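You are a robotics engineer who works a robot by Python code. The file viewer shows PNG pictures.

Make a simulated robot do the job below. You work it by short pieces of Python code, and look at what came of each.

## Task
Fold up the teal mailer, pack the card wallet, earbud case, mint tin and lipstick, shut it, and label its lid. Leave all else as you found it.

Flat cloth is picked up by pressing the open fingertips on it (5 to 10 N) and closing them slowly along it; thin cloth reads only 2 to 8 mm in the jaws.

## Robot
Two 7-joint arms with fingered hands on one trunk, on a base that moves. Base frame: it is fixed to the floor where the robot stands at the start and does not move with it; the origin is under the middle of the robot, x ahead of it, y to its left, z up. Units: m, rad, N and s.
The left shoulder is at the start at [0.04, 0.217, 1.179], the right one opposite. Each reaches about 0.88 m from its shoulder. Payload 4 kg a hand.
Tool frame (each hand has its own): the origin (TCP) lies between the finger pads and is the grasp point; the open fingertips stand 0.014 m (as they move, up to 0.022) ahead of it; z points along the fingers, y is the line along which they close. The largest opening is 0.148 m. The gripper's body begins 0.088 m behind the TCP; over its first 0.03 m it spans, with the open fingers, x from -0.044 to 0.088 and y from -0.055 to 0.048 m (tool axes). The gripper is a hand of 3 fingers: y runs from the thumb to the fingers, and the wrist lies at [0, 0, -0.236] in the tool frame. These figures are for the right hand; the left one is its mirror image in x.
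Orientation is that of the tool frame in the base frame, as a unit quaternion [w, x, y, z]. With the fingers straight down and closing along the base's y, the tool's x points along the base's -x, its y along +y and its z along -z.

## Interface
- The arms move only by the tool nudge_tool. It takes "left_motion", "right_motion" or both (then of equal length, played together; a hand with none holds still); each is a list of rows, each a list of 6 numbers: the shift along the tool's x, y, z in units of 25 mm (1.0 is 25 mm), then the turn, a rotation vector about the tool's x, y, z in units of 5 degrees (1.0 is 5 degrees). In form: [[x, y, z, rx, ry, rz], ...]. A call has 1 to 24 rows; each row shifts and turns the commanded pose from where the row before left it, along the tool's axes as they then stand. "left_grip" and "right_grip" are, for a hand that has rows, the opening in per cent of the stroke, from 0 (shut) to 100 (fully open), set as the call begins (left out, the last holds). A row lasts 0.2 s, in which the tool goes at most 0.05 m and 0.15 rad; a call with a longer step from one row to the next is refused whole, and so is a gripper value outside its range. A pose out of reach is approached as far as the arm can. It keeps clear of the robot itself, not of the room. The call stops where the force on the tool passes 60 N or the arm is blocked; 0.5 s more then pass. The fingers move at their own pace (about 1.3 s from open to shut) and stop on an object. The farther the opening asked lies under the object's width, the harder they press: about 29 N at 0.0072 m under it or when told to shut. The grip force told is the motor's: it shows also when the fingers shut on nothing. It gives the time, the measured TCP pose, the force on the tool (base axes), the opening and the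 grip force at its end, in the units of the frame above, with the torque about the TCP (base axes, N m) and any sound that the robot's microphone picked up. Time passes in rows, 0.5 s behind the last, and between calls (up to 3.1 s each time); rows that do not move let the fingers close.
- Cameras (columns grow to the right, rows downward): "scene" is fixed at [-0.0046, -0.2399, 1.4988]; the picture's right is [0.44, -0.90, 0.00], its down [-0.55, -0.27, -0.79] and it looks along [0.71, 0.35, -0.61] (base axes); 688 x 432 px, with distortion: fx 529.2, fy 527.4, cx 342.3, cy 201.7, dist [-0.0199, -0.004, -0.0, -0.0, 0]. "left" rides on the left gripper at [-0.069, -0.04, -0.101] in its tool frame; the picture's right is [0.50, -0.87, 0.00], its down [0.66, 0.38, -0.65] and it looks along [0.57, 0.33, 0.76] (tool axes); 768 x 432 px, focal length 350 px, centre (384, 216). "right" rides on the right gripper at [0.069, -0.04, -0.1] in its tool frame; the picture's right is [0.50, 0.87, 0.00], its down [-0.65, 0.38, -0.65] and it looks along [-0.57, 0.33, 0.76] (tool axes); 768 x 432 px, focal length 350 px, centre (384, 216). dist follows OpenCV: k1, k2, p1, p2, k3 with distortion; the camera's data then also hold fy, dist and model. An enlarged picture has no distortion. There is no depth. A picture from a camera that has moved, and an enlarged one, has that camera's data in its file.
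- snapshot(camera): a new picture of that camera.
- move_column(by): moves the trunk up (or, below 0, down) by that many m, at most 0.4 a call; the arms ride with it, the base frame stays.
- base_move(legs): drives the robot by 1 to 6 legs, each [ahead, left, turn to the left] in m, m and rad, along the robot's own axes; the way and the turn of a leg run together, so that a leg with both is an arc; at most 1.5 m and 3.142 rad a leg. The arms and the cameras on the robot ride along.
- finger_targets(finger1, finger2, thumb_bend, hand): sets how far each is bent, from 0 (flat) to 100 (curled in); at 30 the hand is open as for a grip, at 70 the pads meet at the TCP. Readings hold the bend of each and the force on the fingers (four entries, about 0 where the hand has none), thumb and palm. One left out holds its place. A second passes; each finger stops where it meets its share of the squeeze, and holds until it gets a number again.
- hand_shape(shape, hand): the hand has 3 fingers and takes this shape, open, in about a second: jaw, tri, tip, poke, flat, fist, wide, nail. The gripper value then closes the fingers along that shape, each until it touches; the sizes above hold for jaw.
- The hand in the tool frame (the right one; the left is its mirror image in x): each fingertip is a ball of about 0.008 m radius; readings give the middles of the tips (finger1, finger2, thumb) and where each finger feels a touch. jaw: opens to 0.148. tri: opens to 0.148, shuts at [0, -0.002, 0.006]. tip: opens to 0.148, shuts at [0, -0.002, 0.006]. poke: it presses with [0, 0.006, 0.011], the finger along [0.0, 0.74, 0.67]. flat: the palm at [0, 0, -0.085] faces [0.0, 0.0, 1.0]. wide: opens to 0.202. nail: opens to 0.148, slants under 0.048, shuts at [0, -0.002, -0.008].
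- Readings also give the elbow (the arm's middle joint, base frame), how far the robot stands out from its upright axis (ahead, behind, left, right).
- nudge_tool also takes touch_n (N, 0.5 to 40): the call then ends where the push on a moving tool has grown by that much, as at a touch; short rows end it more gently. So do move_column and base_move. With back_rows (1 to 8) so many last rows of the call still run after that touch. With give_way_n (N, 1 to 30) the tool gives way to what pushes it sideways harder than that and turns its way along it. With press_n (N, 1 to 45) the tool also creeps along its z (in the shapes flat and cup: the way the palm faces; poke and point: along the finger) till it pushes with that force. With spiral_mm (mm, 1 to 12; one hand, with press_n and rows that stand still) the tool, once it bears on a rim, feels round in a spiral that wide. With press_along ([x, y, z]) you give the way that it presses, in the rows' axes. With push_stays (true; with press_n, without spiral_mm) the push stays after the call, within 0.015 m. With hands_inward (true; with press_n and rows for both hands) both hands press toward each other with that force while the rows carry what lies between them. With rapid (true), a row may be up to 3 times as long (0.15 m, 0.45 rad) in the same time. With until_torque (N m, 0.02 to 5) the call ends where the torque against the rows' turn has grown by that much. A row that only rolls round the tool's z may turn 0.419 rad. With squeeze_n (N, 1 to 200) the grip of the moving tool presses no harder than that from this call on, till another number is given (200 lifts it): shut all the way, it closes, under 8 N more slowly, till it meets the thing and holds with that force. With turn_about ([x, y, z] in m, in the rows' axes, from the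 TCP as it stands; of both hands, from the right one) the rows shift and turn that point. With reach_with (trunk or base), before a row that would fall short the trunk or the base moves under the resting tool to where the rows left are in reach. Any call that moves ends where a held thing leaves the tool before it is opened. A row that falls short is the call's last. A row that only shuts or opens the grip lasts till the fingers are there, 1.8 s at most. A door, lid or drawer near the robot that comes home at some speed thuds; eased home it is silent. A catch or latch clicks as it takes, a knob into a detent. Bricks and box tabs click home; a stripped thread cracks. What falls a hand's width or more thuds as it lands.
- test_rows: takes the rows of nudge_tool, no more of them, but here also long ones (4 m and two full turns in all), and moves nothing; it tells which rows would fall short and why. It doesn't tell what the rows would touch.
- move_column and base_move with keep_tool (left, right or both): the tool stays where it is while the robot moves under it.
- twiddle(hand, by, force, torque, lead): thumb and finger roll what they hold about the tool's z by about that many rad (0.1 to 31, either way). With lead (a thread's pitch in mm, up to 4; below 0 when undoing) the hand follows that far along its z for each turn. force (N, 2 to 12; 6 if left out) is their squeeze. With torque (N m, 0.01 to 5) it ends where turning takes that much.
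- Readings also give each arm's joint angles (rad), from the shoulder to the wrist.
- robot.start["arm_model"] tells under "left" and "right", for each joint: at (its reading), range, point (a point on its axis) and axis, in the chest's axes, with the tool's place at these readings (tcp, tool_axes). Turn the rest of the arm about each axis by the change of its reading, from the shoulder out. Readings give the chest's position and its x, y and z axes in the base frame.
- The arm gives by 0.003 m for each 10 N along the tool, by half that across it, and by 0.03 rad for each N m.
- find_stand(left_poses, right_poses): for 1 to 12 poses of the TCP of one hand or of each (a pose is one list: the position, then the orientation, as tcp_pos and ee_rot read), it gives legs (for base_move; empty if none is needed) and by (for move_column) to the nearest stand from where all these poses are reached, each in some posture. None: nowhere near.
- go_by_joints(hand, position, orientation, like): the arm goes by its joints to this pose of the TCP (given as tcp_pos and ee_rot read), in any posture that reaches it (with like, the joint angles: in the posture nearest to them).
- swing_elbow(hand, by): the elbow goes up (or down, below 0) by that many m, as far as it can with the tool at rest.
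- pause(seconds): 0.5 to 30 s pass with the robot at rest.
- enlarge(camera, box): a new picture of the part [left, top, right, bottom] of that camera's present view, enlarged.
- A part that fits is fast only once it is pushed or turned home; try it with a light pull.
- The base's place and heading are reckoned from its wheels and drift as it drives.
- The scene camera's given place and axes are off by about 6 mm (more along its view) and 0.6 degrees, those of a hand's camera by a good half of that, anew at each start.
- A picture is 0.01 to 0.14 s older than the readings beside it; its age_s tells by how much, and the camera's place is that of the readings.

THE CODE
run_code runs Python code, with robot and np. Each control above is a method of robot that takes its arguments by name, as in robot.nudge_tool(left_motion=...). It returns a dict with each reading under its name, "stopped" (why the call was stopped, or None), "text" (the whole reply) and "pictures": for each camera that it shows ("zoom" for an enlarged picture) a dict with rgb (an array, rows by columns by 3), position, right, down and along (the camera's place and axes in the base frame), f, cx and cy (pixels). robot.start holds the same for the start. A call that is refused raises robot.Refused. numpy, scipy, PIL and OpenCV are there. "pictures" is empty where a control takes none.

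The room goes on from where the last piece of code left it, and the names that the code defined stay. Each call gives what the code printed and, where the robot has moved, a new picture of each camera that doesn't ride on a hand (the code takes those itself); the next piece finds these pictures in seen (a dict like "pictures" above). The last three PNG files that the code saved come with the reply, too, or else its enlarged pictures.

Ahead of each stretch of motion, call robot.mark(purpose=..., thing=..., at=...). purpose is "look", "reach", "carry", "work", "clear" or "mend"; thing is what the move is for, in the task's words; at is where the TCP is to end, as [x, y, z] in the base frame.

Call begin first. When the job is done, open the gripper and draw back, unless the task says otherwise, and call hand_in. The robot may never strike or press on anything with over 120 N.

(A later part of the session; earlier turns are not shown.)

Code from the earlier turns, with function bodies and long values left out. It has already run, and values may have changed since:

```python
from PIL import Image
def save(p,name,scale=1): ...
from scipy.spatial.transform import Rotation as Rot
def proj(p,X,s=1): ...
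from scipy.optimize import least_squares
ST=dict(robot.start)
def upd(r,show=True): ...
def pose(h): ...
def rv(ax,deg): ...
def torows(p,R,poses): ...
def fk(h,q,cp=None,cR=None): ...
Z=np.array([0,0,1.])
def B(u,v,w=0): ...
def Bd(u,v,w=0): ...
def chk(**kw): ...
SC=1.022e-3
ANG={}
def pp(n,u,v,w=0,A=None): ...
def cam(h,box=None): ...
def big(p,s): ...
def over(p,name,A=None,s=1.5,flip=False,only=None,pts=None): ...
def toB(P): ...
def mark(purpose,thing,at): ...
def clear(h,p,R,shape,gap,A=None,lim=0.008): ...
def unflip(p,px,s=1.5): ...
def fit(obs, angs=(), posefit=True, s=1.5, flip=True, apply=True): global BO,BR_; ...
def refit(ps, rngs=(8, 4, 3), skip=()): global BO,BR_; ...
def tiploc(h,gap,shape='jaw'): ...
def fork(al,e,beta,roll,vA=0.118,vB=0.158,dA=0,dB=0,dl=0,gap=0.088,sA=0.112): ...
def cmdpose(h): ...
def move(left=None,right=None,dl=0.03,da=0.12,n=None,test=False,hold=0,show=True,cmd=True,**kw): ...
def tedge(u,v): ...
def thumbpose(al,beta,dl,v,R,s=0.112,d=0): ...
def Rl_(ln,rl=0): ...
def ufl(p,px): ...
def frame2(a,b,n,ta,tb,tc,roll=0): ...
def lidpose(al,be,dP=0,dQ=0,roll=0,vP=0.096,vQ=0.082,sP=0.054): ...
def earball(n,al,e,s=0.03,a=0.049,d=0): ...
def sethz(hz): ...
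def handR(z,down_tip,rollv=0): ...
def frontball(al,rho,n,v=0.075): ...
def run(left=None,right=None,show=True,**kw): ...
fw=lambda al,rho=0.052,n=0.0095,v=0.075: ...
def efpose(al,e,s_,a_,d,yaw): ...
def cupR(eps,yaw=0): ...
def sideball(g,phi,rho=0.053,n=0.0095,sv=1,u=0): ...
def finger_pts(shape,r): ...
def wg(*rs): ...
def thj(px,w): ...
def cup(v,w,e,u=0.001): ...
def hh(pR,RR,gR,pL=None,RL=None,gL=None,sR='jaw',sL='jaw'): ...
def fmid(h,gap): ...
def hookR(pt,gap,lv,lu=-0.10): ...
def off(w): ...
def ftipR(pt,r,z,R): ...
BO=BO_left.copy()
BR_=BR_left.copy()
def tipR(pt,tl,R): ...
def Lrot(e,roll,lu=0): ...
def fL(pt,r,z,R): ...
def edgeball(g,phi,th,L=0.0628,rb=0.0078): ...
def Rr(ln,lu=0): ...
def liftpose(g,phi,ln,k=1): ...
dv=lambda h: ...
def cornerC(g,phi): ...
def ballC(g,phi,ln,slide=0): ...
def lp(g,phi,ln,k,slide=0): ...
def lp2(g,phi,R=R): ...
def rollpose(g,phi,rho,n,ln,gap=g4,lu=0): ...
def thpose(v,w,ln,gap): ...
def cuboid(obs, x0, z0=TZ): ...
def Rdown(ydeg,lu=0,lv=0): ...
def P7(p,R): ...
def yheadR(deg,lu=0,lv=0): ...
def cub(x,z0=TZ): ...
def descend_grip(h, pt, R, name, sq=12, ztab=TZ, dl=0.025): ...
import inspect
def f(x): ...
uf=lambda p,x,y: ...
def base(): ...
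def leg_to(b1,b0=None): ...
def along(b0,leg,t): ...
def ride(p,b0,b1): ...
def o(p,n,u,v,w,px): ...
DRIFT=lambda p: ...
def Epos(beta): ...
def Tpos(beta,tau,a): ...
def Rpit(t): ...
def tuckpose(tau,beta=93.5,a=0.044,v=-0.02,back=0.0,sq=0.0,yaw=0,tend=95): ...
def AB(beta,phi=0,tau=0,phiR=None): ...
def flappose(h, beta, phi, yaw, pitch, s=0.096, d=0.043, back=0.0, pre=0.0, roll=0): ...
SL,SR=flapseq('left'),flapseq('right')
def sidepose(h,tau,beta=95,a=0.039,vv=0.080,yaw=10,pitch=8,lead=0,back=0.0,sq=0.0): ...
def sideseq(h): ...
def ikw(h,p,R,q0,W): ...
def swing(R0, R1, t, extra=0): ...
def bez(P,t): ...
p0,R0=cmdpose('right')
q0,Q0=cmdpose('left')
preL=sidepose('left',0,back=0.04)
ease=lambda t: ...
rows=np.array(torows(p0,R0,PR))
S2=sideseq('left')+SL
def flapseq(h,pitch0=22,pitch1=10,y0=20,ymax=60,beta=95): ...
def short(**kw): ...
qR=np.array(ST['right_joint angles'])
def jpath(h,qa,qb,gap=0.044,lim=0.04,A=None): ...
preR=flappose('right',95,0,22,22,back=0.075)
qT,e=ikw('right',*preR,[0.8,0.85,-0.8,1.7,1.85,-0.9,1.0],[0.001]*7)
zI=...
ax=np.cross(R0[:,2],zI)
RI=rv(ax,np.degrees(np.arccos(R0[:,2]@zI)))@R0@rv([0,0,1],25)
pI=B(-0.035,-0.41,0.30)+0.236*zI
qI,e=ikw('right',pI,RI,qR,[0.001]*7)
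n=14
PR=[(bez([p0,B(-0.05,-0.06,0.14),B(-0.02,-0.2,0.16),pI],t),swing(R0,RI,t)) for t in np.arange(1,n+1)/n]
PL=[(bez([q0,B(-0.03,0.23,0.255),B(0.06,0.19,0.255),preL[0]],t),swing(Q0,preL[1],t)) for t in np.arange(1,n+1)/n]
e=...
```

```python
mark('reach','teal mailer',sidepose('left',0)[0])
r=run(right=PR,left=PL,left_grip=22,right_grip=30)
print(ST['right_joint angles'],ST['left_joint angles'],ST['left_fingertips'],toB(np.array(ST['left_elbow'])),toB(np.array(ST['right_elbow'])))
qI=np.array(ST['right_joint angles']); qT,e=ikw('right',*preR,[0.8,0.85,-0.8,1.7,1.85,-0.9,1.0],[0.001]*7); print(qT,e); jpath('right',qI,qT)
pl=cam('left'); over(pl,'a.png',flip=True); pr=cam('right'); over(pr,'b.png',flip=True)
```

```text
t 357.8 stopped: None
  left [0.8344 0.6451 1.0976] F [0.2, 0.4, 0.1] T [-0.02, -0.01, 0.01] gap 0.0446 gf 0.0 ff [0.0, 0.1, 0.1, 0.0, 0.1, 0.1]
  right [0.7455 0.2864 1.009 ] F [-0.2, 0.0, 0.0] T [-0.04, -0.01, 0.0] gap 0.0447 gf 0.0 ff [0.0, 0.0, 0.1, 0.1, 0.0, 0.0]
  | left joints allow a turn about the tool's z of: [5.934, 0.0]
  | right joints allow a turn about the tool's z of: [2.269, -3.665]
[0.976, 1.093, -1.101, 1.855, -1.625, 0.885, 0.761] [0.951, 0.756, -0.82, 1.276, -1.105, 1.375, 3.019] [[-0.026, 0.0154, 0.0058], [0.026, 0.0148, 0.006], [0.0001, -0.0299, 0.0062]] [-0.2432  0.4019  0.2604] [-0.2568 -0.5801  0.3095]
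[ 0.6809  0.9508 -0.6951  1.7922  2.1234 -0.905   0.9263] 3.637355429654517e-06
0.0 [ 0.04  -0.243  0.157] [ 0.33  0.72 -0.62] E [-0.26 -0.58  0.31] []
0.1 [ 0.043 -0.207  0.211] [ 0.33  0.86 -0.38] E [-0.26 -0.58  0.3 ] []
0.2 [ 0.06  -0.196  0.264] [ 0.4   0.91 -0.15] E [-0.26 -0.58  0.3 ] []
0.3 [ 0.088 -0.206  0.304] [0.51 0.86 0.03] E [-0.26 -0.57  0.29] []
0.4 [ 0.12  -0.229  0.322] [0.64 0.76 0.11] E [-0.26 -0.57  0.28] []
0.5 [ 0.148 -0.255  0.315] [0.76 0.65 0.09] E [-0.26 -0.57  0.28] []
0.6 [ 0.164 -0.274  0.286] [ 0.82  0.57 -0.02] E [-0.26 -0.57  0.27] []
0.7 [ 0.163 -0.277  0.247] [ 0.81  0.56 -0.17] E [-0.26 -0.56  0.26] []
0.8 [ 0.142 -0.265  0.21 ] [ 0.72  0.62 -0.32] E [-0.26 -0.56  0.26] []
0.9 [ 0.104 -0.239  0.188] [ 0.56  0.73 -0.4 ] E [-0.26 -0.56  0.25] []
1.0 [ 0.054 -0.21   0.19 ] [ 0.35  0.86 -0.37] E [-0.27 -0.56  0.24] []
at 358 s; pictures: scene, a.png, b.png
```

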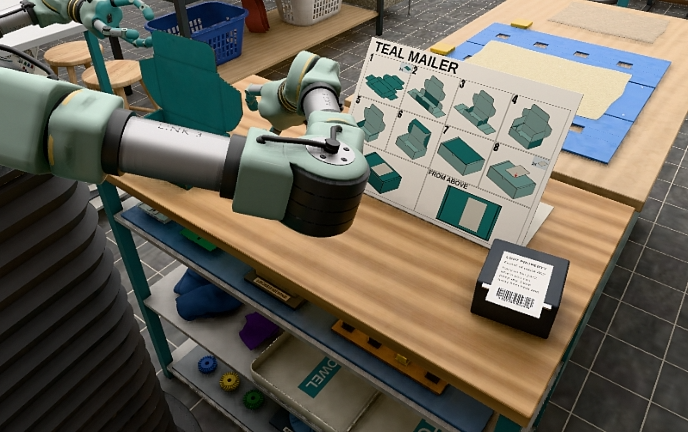

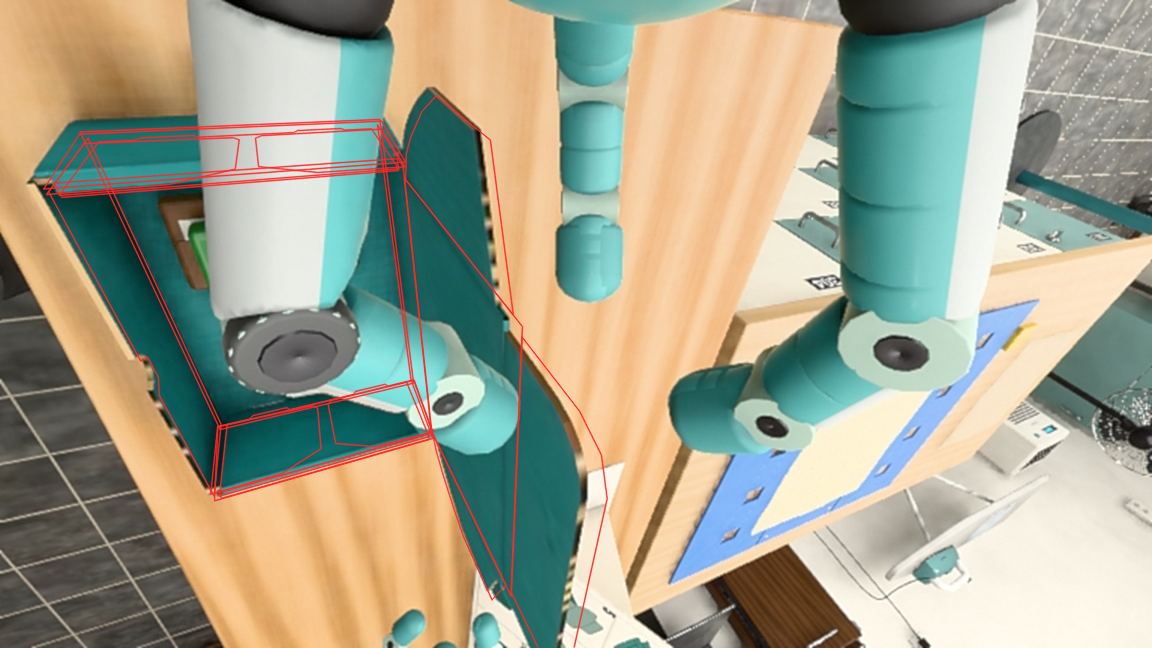

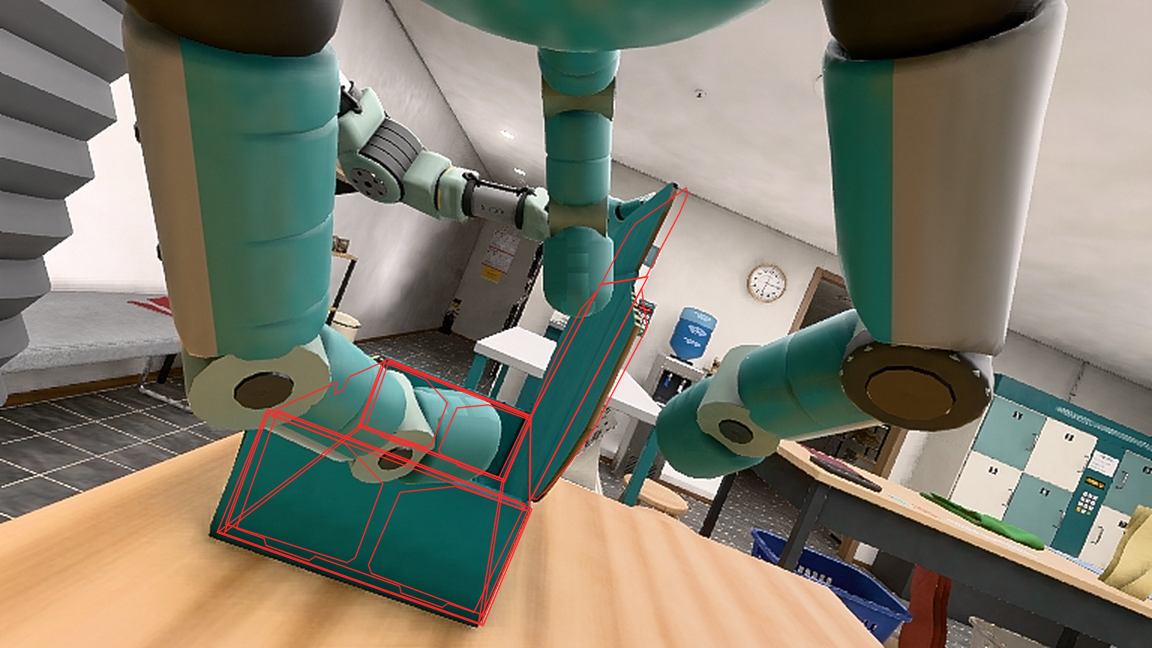

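```python
obs=[o(pl,'lid',0.2698,0.0971,-0.0015,(507,319)),o(pl,'dL',0.2432,0.1523,-0.0015,(481,131)),o(pl,'dL',0.1932,0.1523,-0.0015,(432,87)),o(pl,'oL',-0.07,0.1727,-0.003,(29,180)),o(pl,'oL',-0.07,0.1068,-0.003,(74,120)),
o(pl,'tuck',0.3281,0.0736,-0.0015,(583,500)),o(pr,'oR',-0.07,-0.1068,-0.003,(209,535)),o(pr,'oR',0.07,-0.1068,-0.003,(481,628)),o(pr,'tuck',0.3281,-0.0736,-0.0015,(678,187))]
fit(obs,angs=('lid',)); BETA=180-ANG['back']-ANG['lid']; print(BETA)
over(pl,'a.png',flip=True)
preR=flappose('right',BETA,0,22,22,back=0.075)
mark('reach','teal mailer',flappose('right',BETA,0,22,22)[0])
q7=P7(*preR)
r=upd(robot.go_by_joints(hand='right',position=q7[:3],orientation=q7[3:],like=[float(x) for x in qT]))
print(ST['right_joint angles'],toB(np.array(ST['right_elbow'])))
pr=cam('right'); over(pr,'b.png',flip=True)
chk(right_motion=torows(*cmdpose('right'),flapseq('right',beta=BETA)))
```

```text
shift [-0.6  2.5] yaw 0.21 {'lid': np.float64(-1.9)} res [-2. -4.  3. -1.  3. -1. -3.  4.  4. -3. -5. -2. -5.  3. -0.  3.  3.  4.] BO [0.7363 0.5363 0.8545] hd -8.44
92.91661311003749
t 364.2 stopped: None
  left [0.8342 0.645  1.0975] F [-0.2, 0.9, -0.2] T [0.01, 0.0, 0.01] gap 0.0446 gf 0.0 ff [0.0, 0.1, 0.0, 0.0, 0.0, 0.0]
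  right [0.7552 0.3208 1.0446] F [-0.1, -0.4, 1.3] T [0.02, 0.01, 0.03] gap 0.0447 gf 0.0 ff [0.1, 0.0, 0.0, 0.1, 0.1, 0.1]
[0.681, 0.974, -0.712, 1.833, 2.11, -0.878, 0.902] [-0.2709 -0.5659  0.2482]
TEST: every row is in reach
right fingertips at the last pose, as now bent (base frame): [[0.706, 0.429, 0.974], [0.695, 0.434, 0.923], [0.685, 0.473, 0.956]]
at 364 s; pictures: scene, a.png, b.png
```

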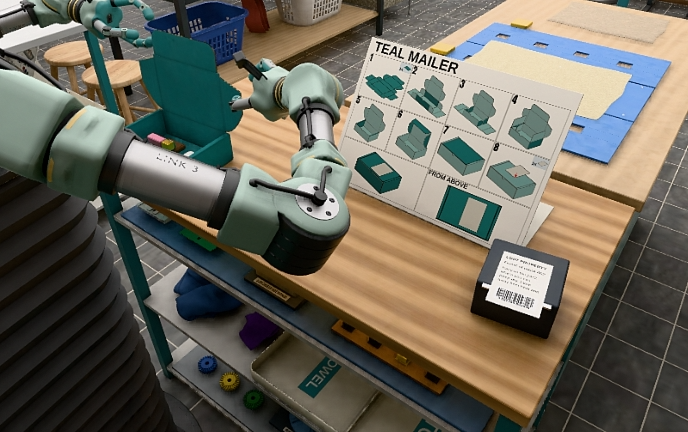

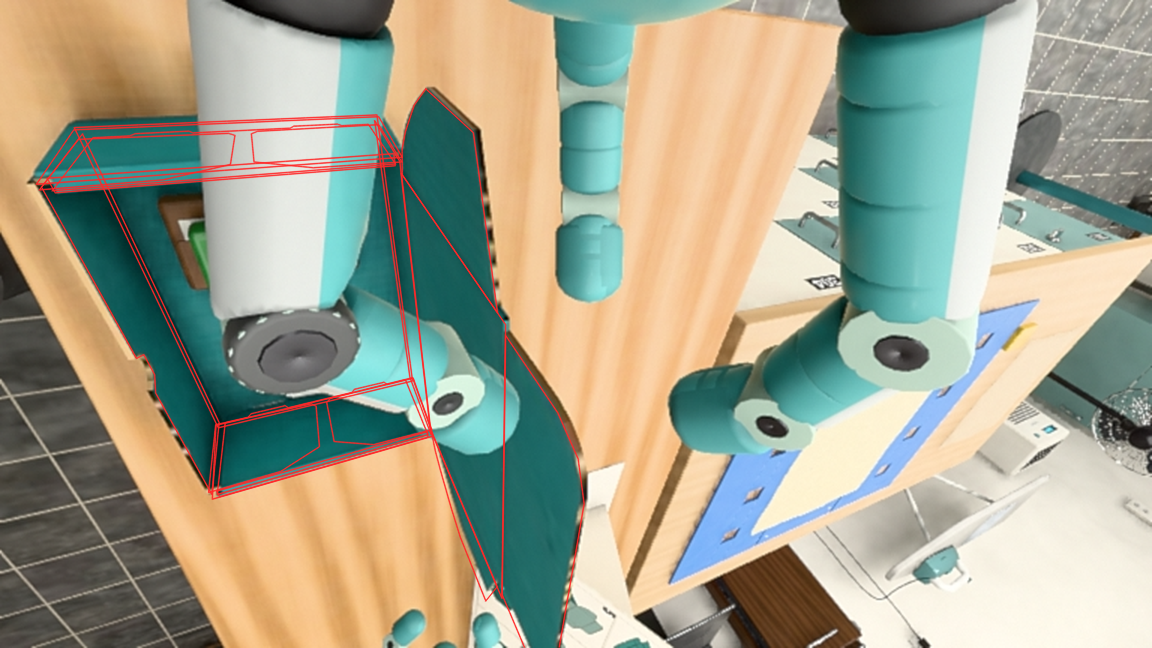

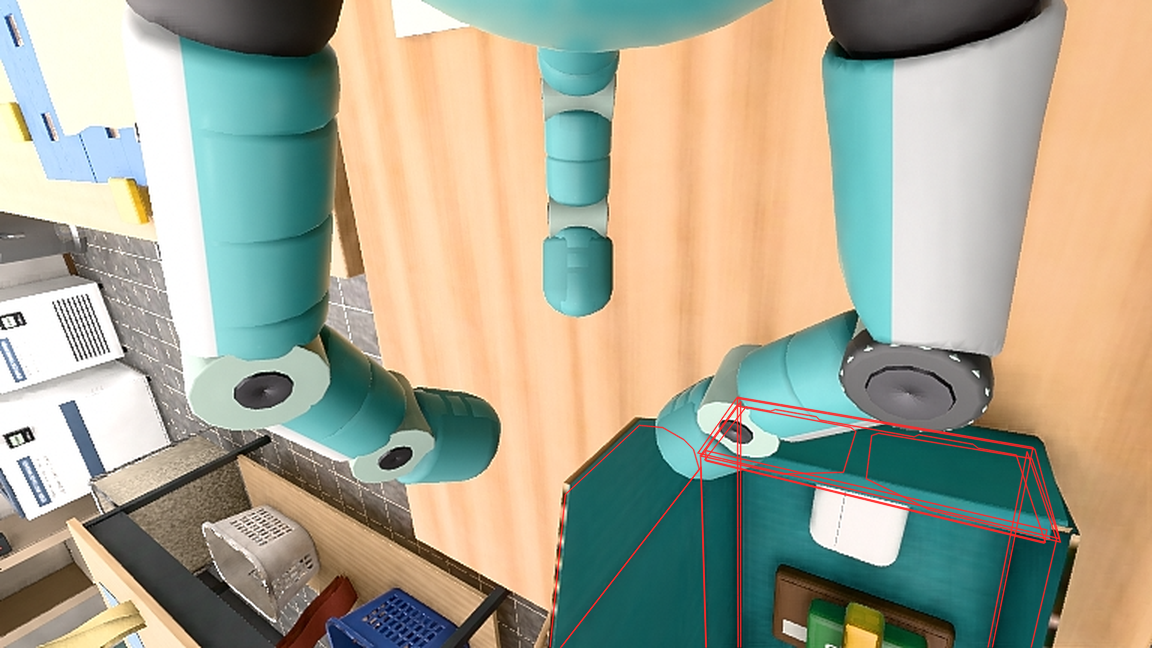

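```python
P0=sidepose('left',0,beta=BETA)
mark('reach','teal mailer',P0[0])
r=move(left=[sidepose('left',0,beta=BETA,back=0.022),P0],dl=0.012,show=False); print(r['stopped'],toB(pose('left')[0]),toB(P0[0]),np.degrees(Rot.from_matrix(pose('left')[1].T@P0[1]).as_rotvec()))
pl=cam('left'); over(pl,'a.png',flip=True)
assert not r['stopped']
r=run(left=[cmdpose('left')]*8,left_grip=0,squeeze_n=20); print(ST['left_fingertips'],r.get('left_touch'))
pl=cam('left'); over(pl,'b.png',flip=True)
```

```text
None [0.0807 0.0847 0.2382] [0.0804 0.0855 0.2388] [-0.1696 -0.3995  0.0681]
t 369.0 stopped: None
  left [0.8285 0.6081 1.0927] F [-2.0, -0.1, -0.7] T [0.06, -0.04, -0.01] gap 0.002 gf 19.3 ff [19.5, 18.4, 0.1, 0.1, 19.7, 0.0]
  right [0.755  0.321  1.0444] F [0.1, -0.2, 0.3] T [-0.01, 0.0, 0.0] gap 0.0447 gf 0.0 ff [0.1, 0.0, 0.0, 0.0, 0.1, 0.0]
  | left joints allow a turn about the tool's z of: [6.109, 0.0]
[[-0.0049, 0.0046, 0.0052], [0.0059, 0.0042, 0.0054], [0.0001, -0.0085, 0.0062]] [[-0.0027, 0.0026, 0.0045], [0.0029, 0.0017, 0.0052], [0.0001, -0.0033, 0.0059]]
at 369 s; pictures: scene, a.png, b.png
```

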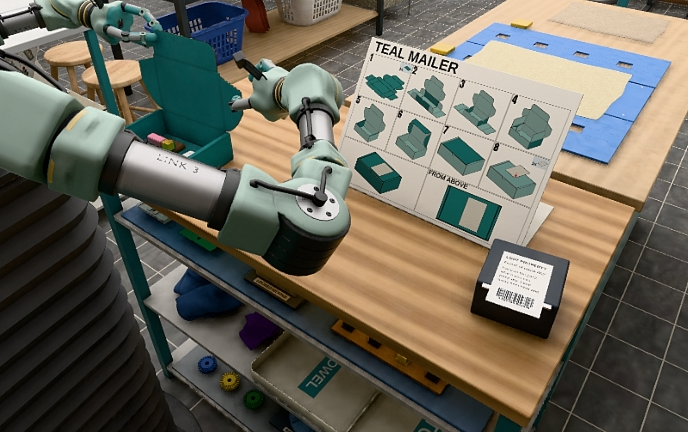

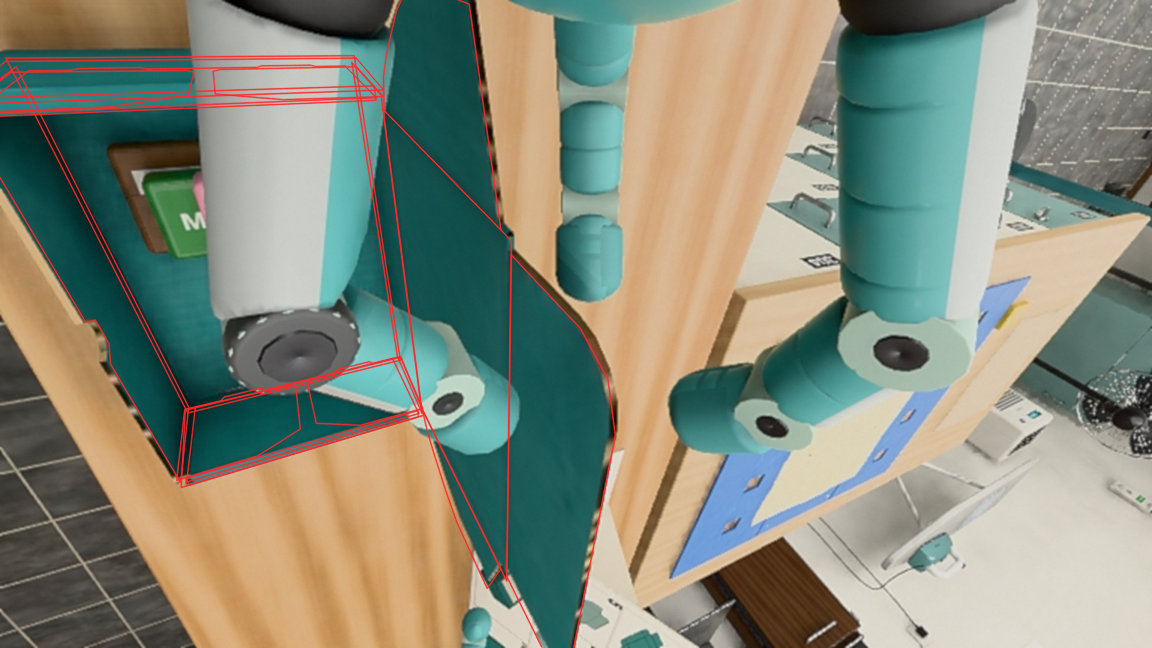

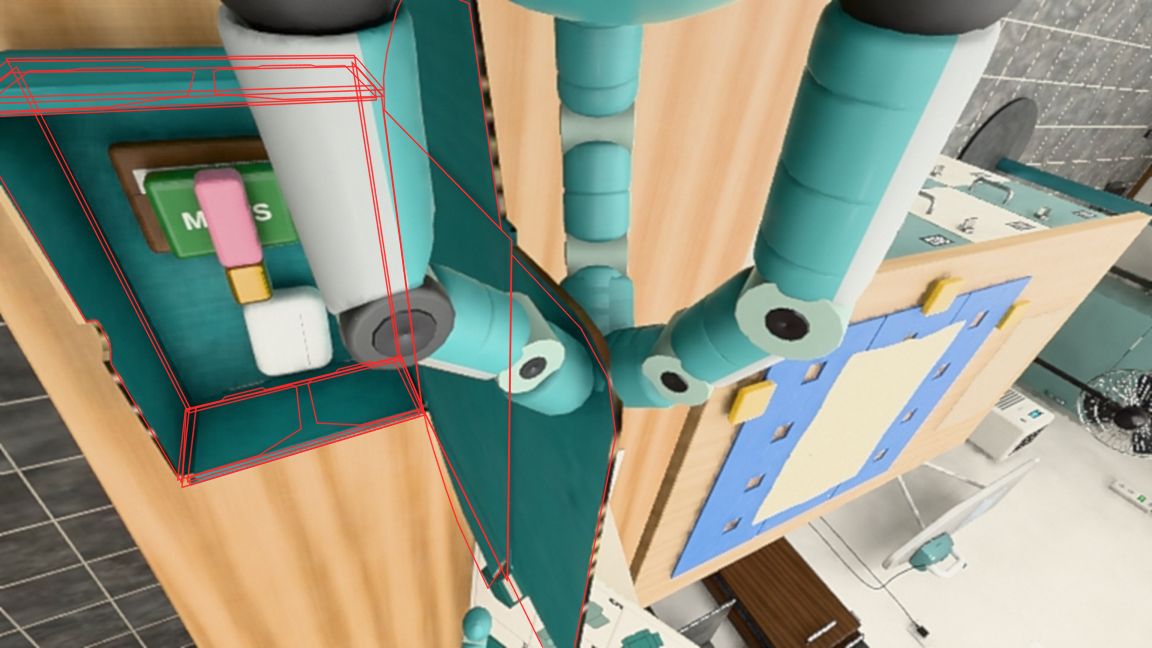

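```python
PIN=np.array([0,-0.002,0.0055])
def tk(t): return sidepose('left',t,beta=BETA,yaw=10+20*t/135,lead=min(12,1.5*t),sq=min(0.002,t*0.0003))
mark('work','teal mailer',tk(135)[0])
r=run(left=[tk(t) for t in (3,6,10,17,24,31,38,45,52,60)]); print(ST['left_fingertips'],r.get('left_touch'),toB(pose('left')[0]),toB(tk(60)[0]))
pl=cam('left'); over(pl,'a.png',A={'tuck':60},flip=True); pr=cam('right'); over(pr,'b.png',A={'tuck':60},flip=True)
z=robot.enlarge(camera='scene',box=[90,10,290,200])['pictures']['zoom']; over(z,'c.png',A={'tuck':60})
```

```text
t 371.6 stopped: None
  left [0.7899 0.612  1.0787] F [-2.2, -1.9, 7.9] T [-0.08, 0.07, -0.02] gap 0.0024 gf 20.1 ff [0.0, 30.2, 0.0, 0.0, 22.2, 0.0]
  right [0.7548 0.3204 1.0447] F [0.0, 0.1, -1.0] T [0.01, 0.02, 0.03] gap 0.0447 gf 0.1 ff [0.0, 0.0, 0.0, 0.0, 0.0, 0.0]
  | left joints allow a turn about the tool's z of: [5.061, -2.269]
[[0.0018, 0.0114, 0.0032], [0.0077, 0.0031, 0.0048], [0.0, -0.0061, 0.0048]] [None, [0.0048, 0.0023, 0.0043], [0.0032, -0.0044, 0.0049]] [0.0419 0.0828 0.2242] [0.0424 0.0851 0.2211]
at 372 s; pictures: scene, a.png, b.png, c.png
```

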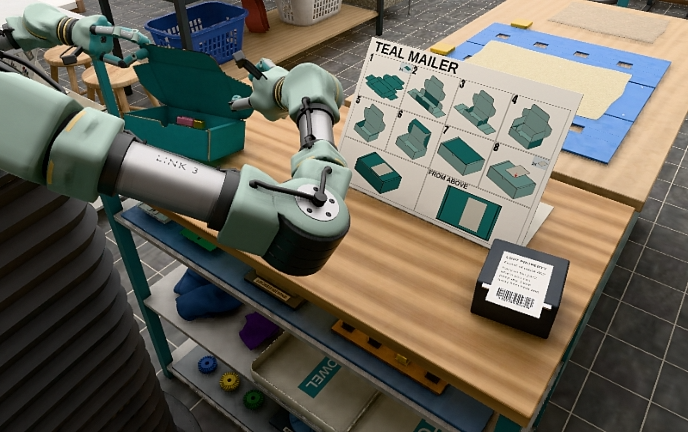

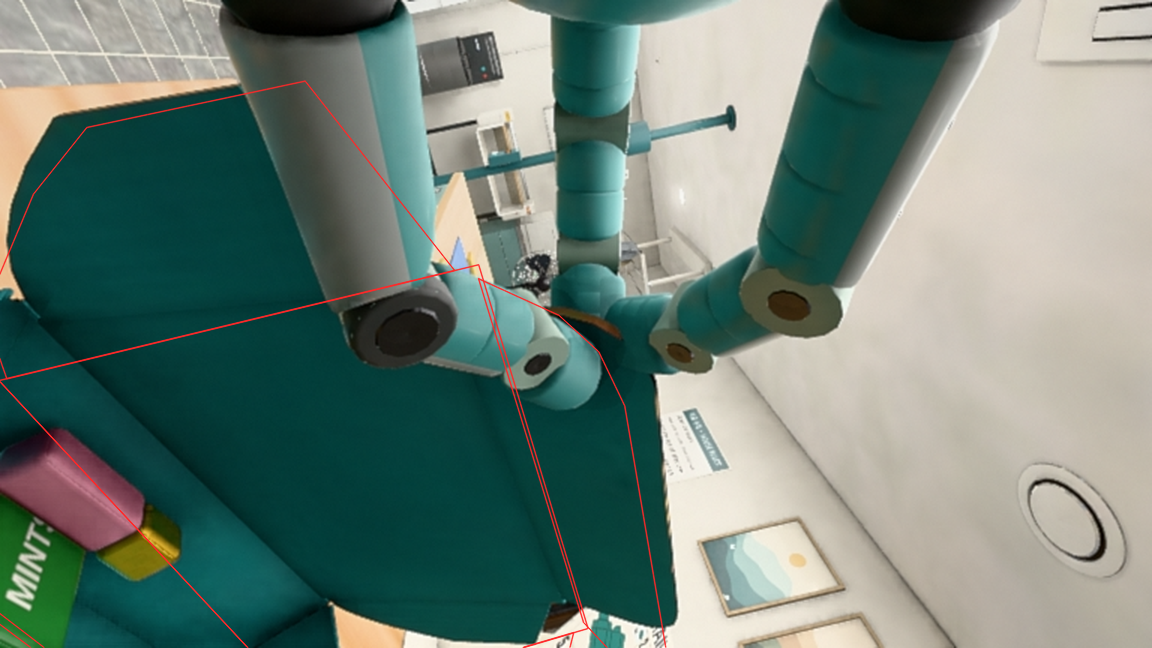

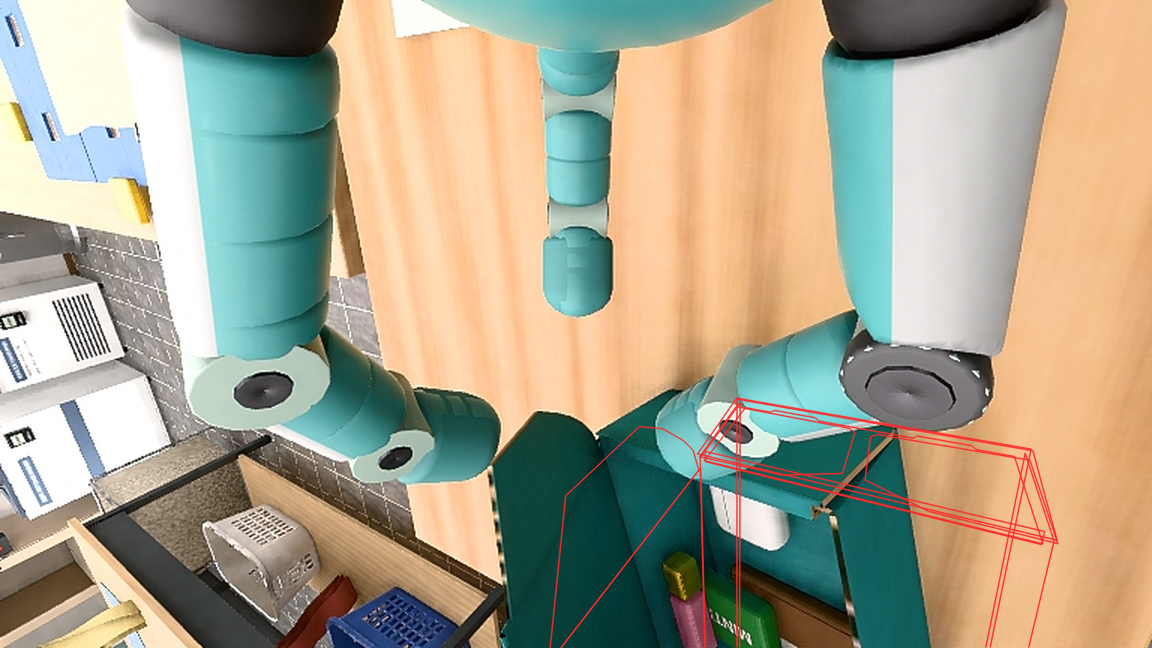

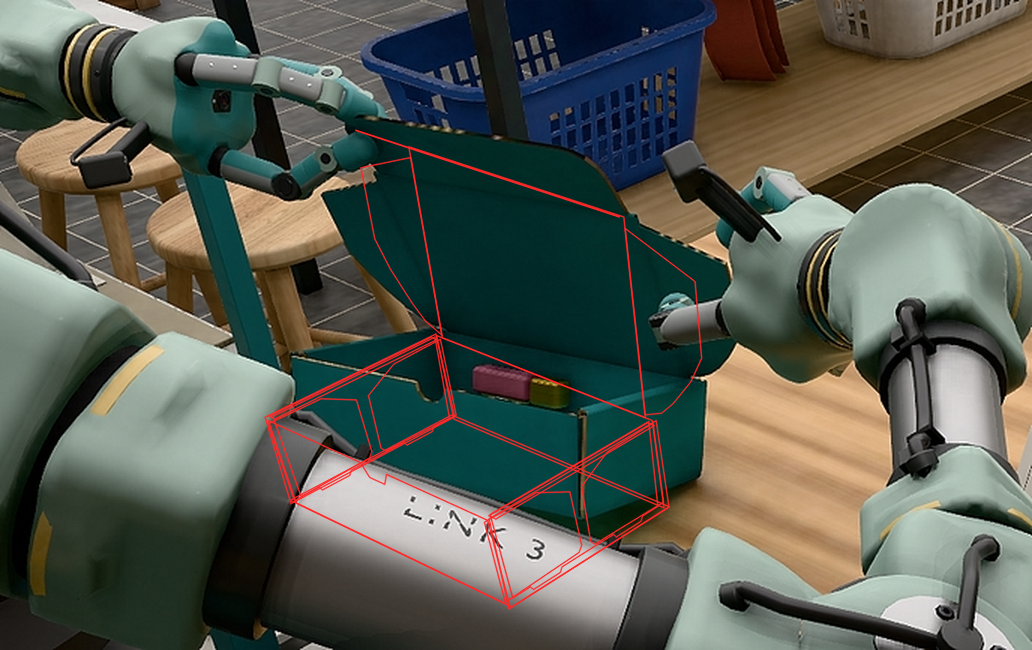

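```python
Image.fromarray(big(pl,1.5)[::-1,::-1]).save('a.png'); Image.fromarray(big(pr,1.5)[::-1,::-1]).save('b.png'); save(z,'c.png',1.5); zs=z
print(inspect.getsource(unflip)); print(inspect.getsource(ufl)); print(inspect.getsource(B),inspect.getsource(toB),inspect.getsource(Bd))
```

```text
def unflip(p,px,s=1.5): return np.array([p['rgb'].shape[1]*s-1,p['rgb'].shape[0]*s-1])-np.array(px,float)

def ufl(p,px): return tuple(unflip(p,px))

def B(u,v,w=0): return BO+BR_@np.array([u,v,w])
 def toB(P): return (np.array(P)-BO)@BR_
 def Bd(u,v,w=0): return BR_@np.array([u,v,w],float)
at 372 s; pictures: a.png, b.png, c.png
```

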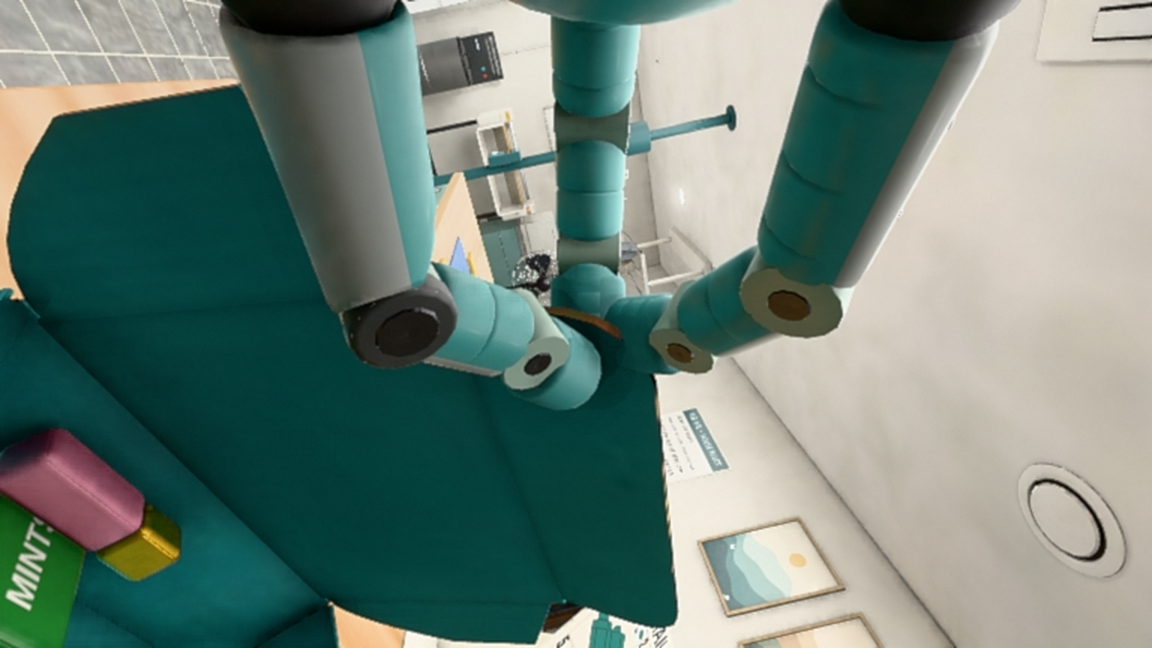

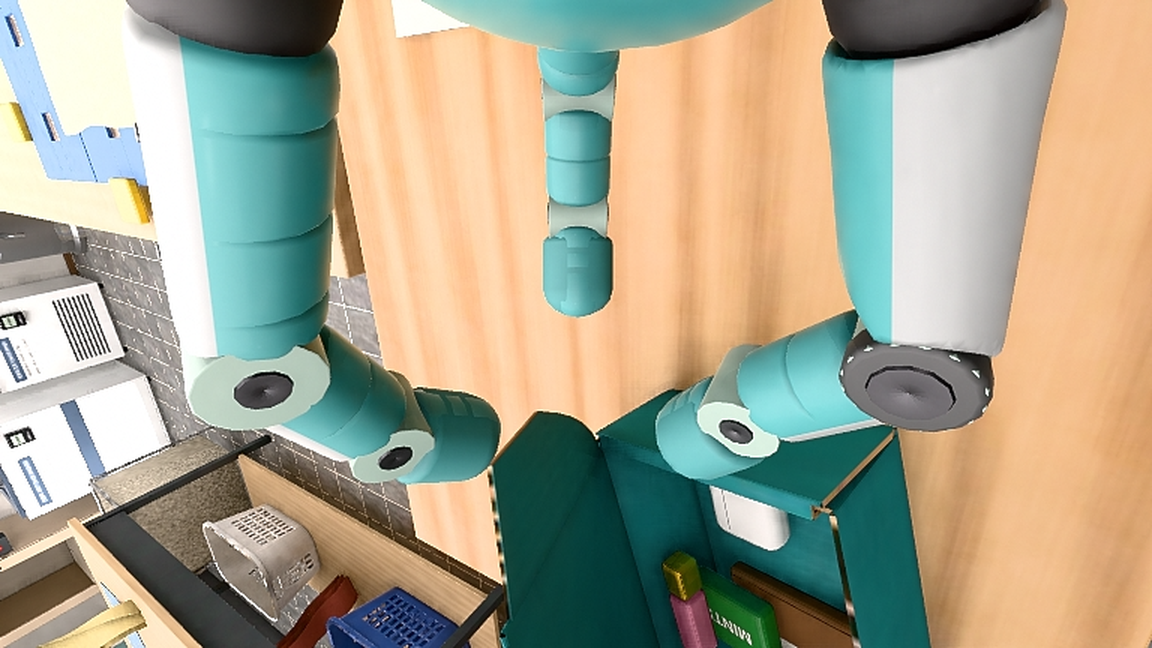

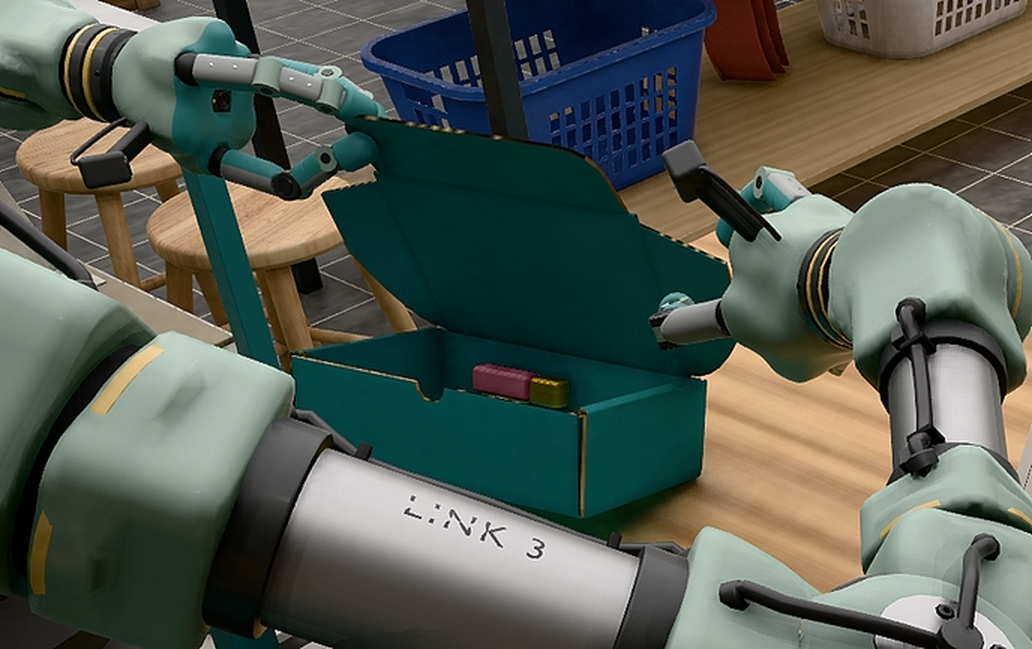

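```python
def setpose(x,y,yaw,tilt=0):
    global BO,BR_
    Rz=rv(Z,yaw); Ry=rv([0,1,0],tilt); e=np.array([0.0705,0,-0.003])
    BR_=Rz@Ry; BO=np.array([x,y,0.8545])+Rz@(e-Ry@e)
def fit2(obs,x0,angs,scene=None,tilt=True):
    def f(x):
        setpose(x[0],x[1],x[2],x[3] if tilt else 0); A=dict(zip(angs,x[6:])); out=[]
        for p,n,uv,px in obs:
            q=proj(p,pp(n,uv[0]*SC,uv[1]*SC,uv[2]/1000,A),1.5)[0]
            out+=list((q+x[4:6]-px)*0.7 if p is scene else q-unflip(p,px))
        return np.r_[out,x[4:6]*0.02,x[3]*1e-3]
    r=least_squares(f,np.r_[x0,0,0,[ANG.get(a,0) for a in angs]],x_scale=[.01,.01,1,1,5,5]+[5]*len(angs)); f(r.x)
    ANG.update({a:float(v) for a,v in zip(angs,r.x[6:])})
    print(r.x[:6].round(4),dict(zip(angs,r.x[6:].round(1))),'beta',round(180-ANG['back']-ANG['lid'],1),r.fun[:-3].round(0)); return r.x
X0=[BO[0],BO[1],-8.44]
obs=[o(pr,'oR',0.07,-0.1727,-0.003,(597,437)),o(pr,'oR',0.07,-0.1068,-0.003,(677,390)),o(pr,'oR',-0.07,-0.1068,-0.003,(895,432)),o(pr,'oR',-0.07,-0.1727,-0.003,(822,507)),
o(pr,'dR',0.1932,-0.1523,-0.0015,(538,411)),o(pr,'dR',0.2432,-0.1523,-0.0015,(489,468)),
o(pl,'dL',0.1932,0.1523,-0.0015,(52,118)),o(pl,'lid',0.1349,0.0971,0,(43,321)),o(pl,'lid',0.1349,-0.0971,0,(330,604)),o(pl,'lid',0.2698,-0.0971,0,(552,604)),o(pl,'dR',0.2432,-0.1523,0,(537,641)),o(pl,'tuck',0.3281,-0.0736,-0.0015,(678,600)),
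o(zs,'oR',0.07,-0.1068,-0.003,(700,477)),o(zs,'oR',0.07,-0.1727,-0.003,(706,380)),o(zs,'oR',-0.07,-0.1727,-0.003,(583,412)),o(zs,'oR',-0.07,-0.1068,-0.003,(583,517)),o(zs,'front',-0.1329,0.1032,-0.0015,(293,355)),o(zs,'dL',0.2432,0.1523,0,(322,195)),o(zs,'lid',0.2698,-0.0971,0,(636,217))]
ANG['lid']=30; ANG['tuck']=25
XF=fit2(obs,X0+[15],('lid','tuck','dL','dR'),scene=zs)
over(pl,'a.png',flip=True); over(pr,'b.png',flip=True)
```

```text
[  0.7575   0.5231   2.2435  19.0191 -10.3527  -0.5927] {'lid': np.float64(37.8), 'tuck': np.float64(3.0), 'dL': np.float64(-2.9), 'dR': np.float64(-3.4)} beta 53.2 [  0.   3.   5.  -0.  -7.  -0.  -4.  -2.  -1.   1.  -7.   2.  -1.  -7.   4.  -1.   4.  23. -11.  -0.   2.  11.  -2.  -0.  -0.   0.   0.   2.  -2.   1.  -6.
   1.   6.  -4.   5.  -4.  -4.   5.]
at 372 s; pictures: a.png, b.png
```

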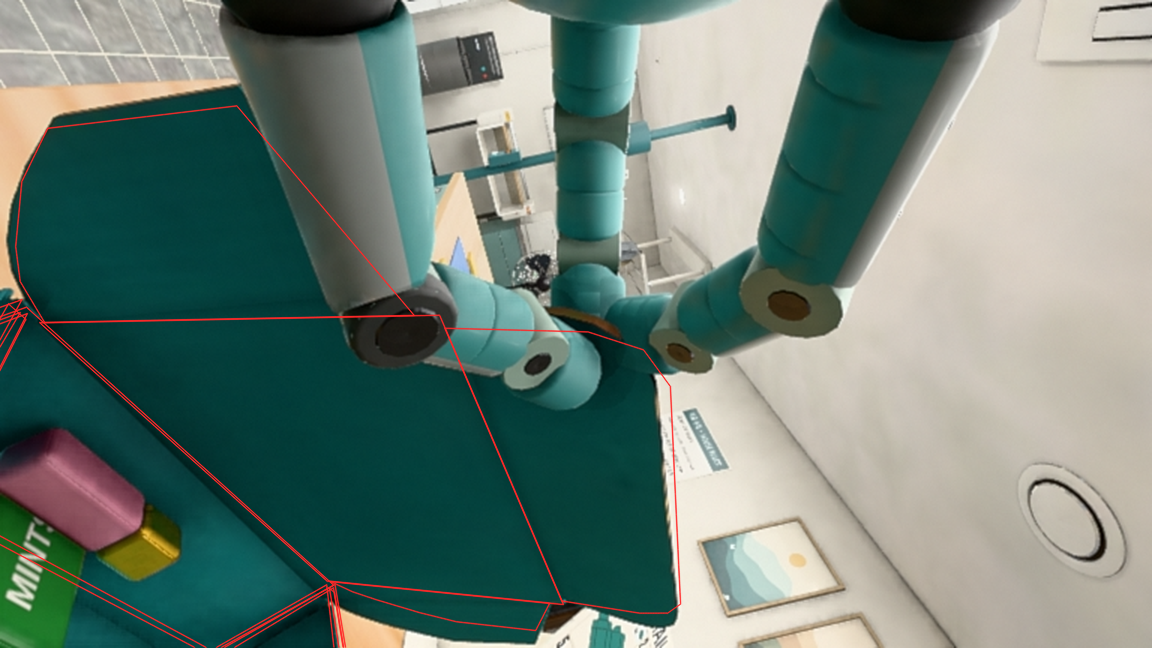

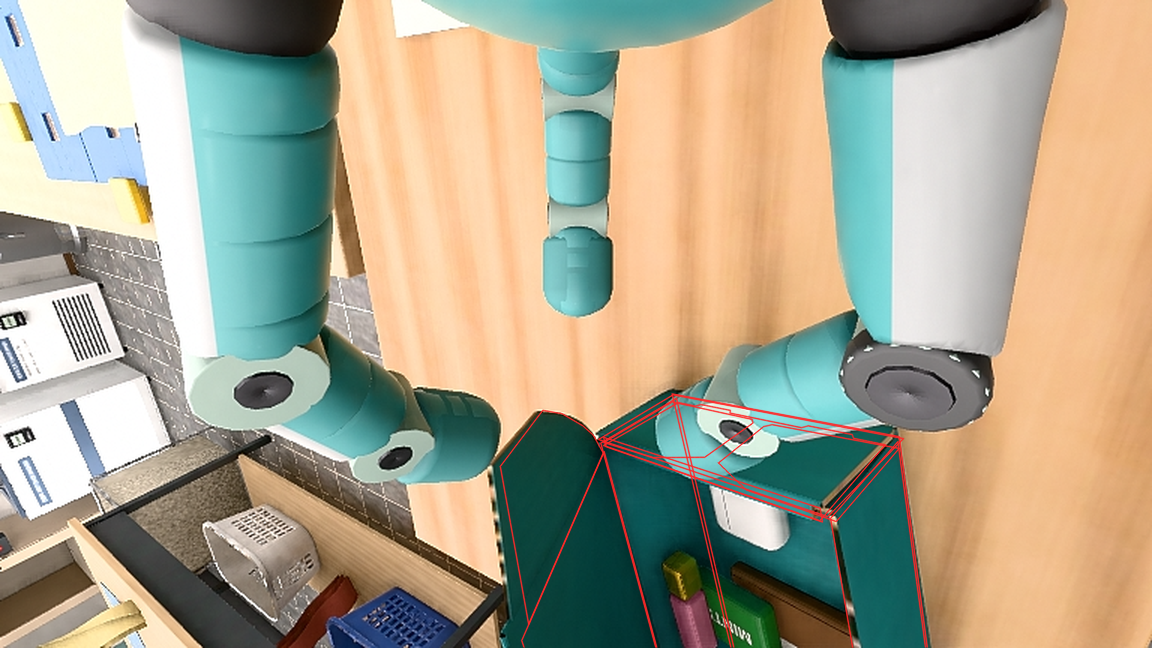

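```python
pP=pose('left')[0]+pose('left')[1]@np.array([0.004,-0.001,0.0046])
Hh=pp('lid',0.1349,0,-0.0015); d=pP-Hh; d-=Bd(0,1,0)*(d@Bd(0,1,0)); Lc=np.linalg.norm(d)
setpose(XF[0],XF[1],XF[2],0); Pb=toB(pP); Hb=toB(pp('lid',0.1349,0,-0.0015)); need=Hb[2]+np.sqrt(Lc**2-(Hb[0]-Pb[0])**2)
print(Lc,Pb,Hb,need-Pb[2],np.degrees(np.arccos((Hb[0]-Pb[0])/Lc)))
q0,Q0=cmdpose('left'); print(q0-pose('left')[0])
dz=need-Pb[2]+(pose('left')[0]-q0)[2]
mark('mend','teal mailer',q0+[0,0,dz])
n=10; r=run(left=[(q0+np.array([0,0,dz*(1-(1-(i+1)/n)**1.6)]),Q0) for i in range(n)]); print(ST['left_fingertips'],r.get('left_touch'))
pl=cam('left'); pr=cam('right'); zs=robot.enlarge(camera='scene',box=[90,10,290,200])['pictures']['zoom']
A={'lid':91-73,'tuck':5,'dL':0,'dR':0}
over(pl,'a.png',A=A,flip=True); over(pr,'b.png',A=A,flip=True); over(zs,'c.png',A=A)
```

```text
0.16878472646124812 [0.0399 0.0838 0.2214] [ 0.0701 -0.      0.0644] 0.009110626756441503 79.68696400155284
[ 0.0008  0.002  -0.0037]
t 374.1 stopped: None
  left [0.7888 0.6131 1.0895] F [-1.5, -1.1, 3.6] T [-0.01, 0.17, 0.0] gap 0.0019 gf 19.8 ff [0.0, 30.4, 0.0, 0.0, 25.1, 0.0]
  right [0.755  0.3205 1.0446] F [-0.2, -0.2, -0.4] T [-0.02, -0.01, -0.01] gap 0.0447 gf 0.1 ff [0.0, 0.0, 0.0, 0.0, 0.0, 0.0]
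  | left joints allow a turn about the tool's z of: [5.061, -2.269]
[[0.0024, 0.0113, 0.0021], [0.0084, 0.0023, 0.0043], [-0.0003, -0.0078, 0.0049]] [None, [0.0051, 0.0021, 0.0037], [0.003, -0.0053, 0.0046]]
at 374 s; pictures: scene, a.png, b.png, c.png
```

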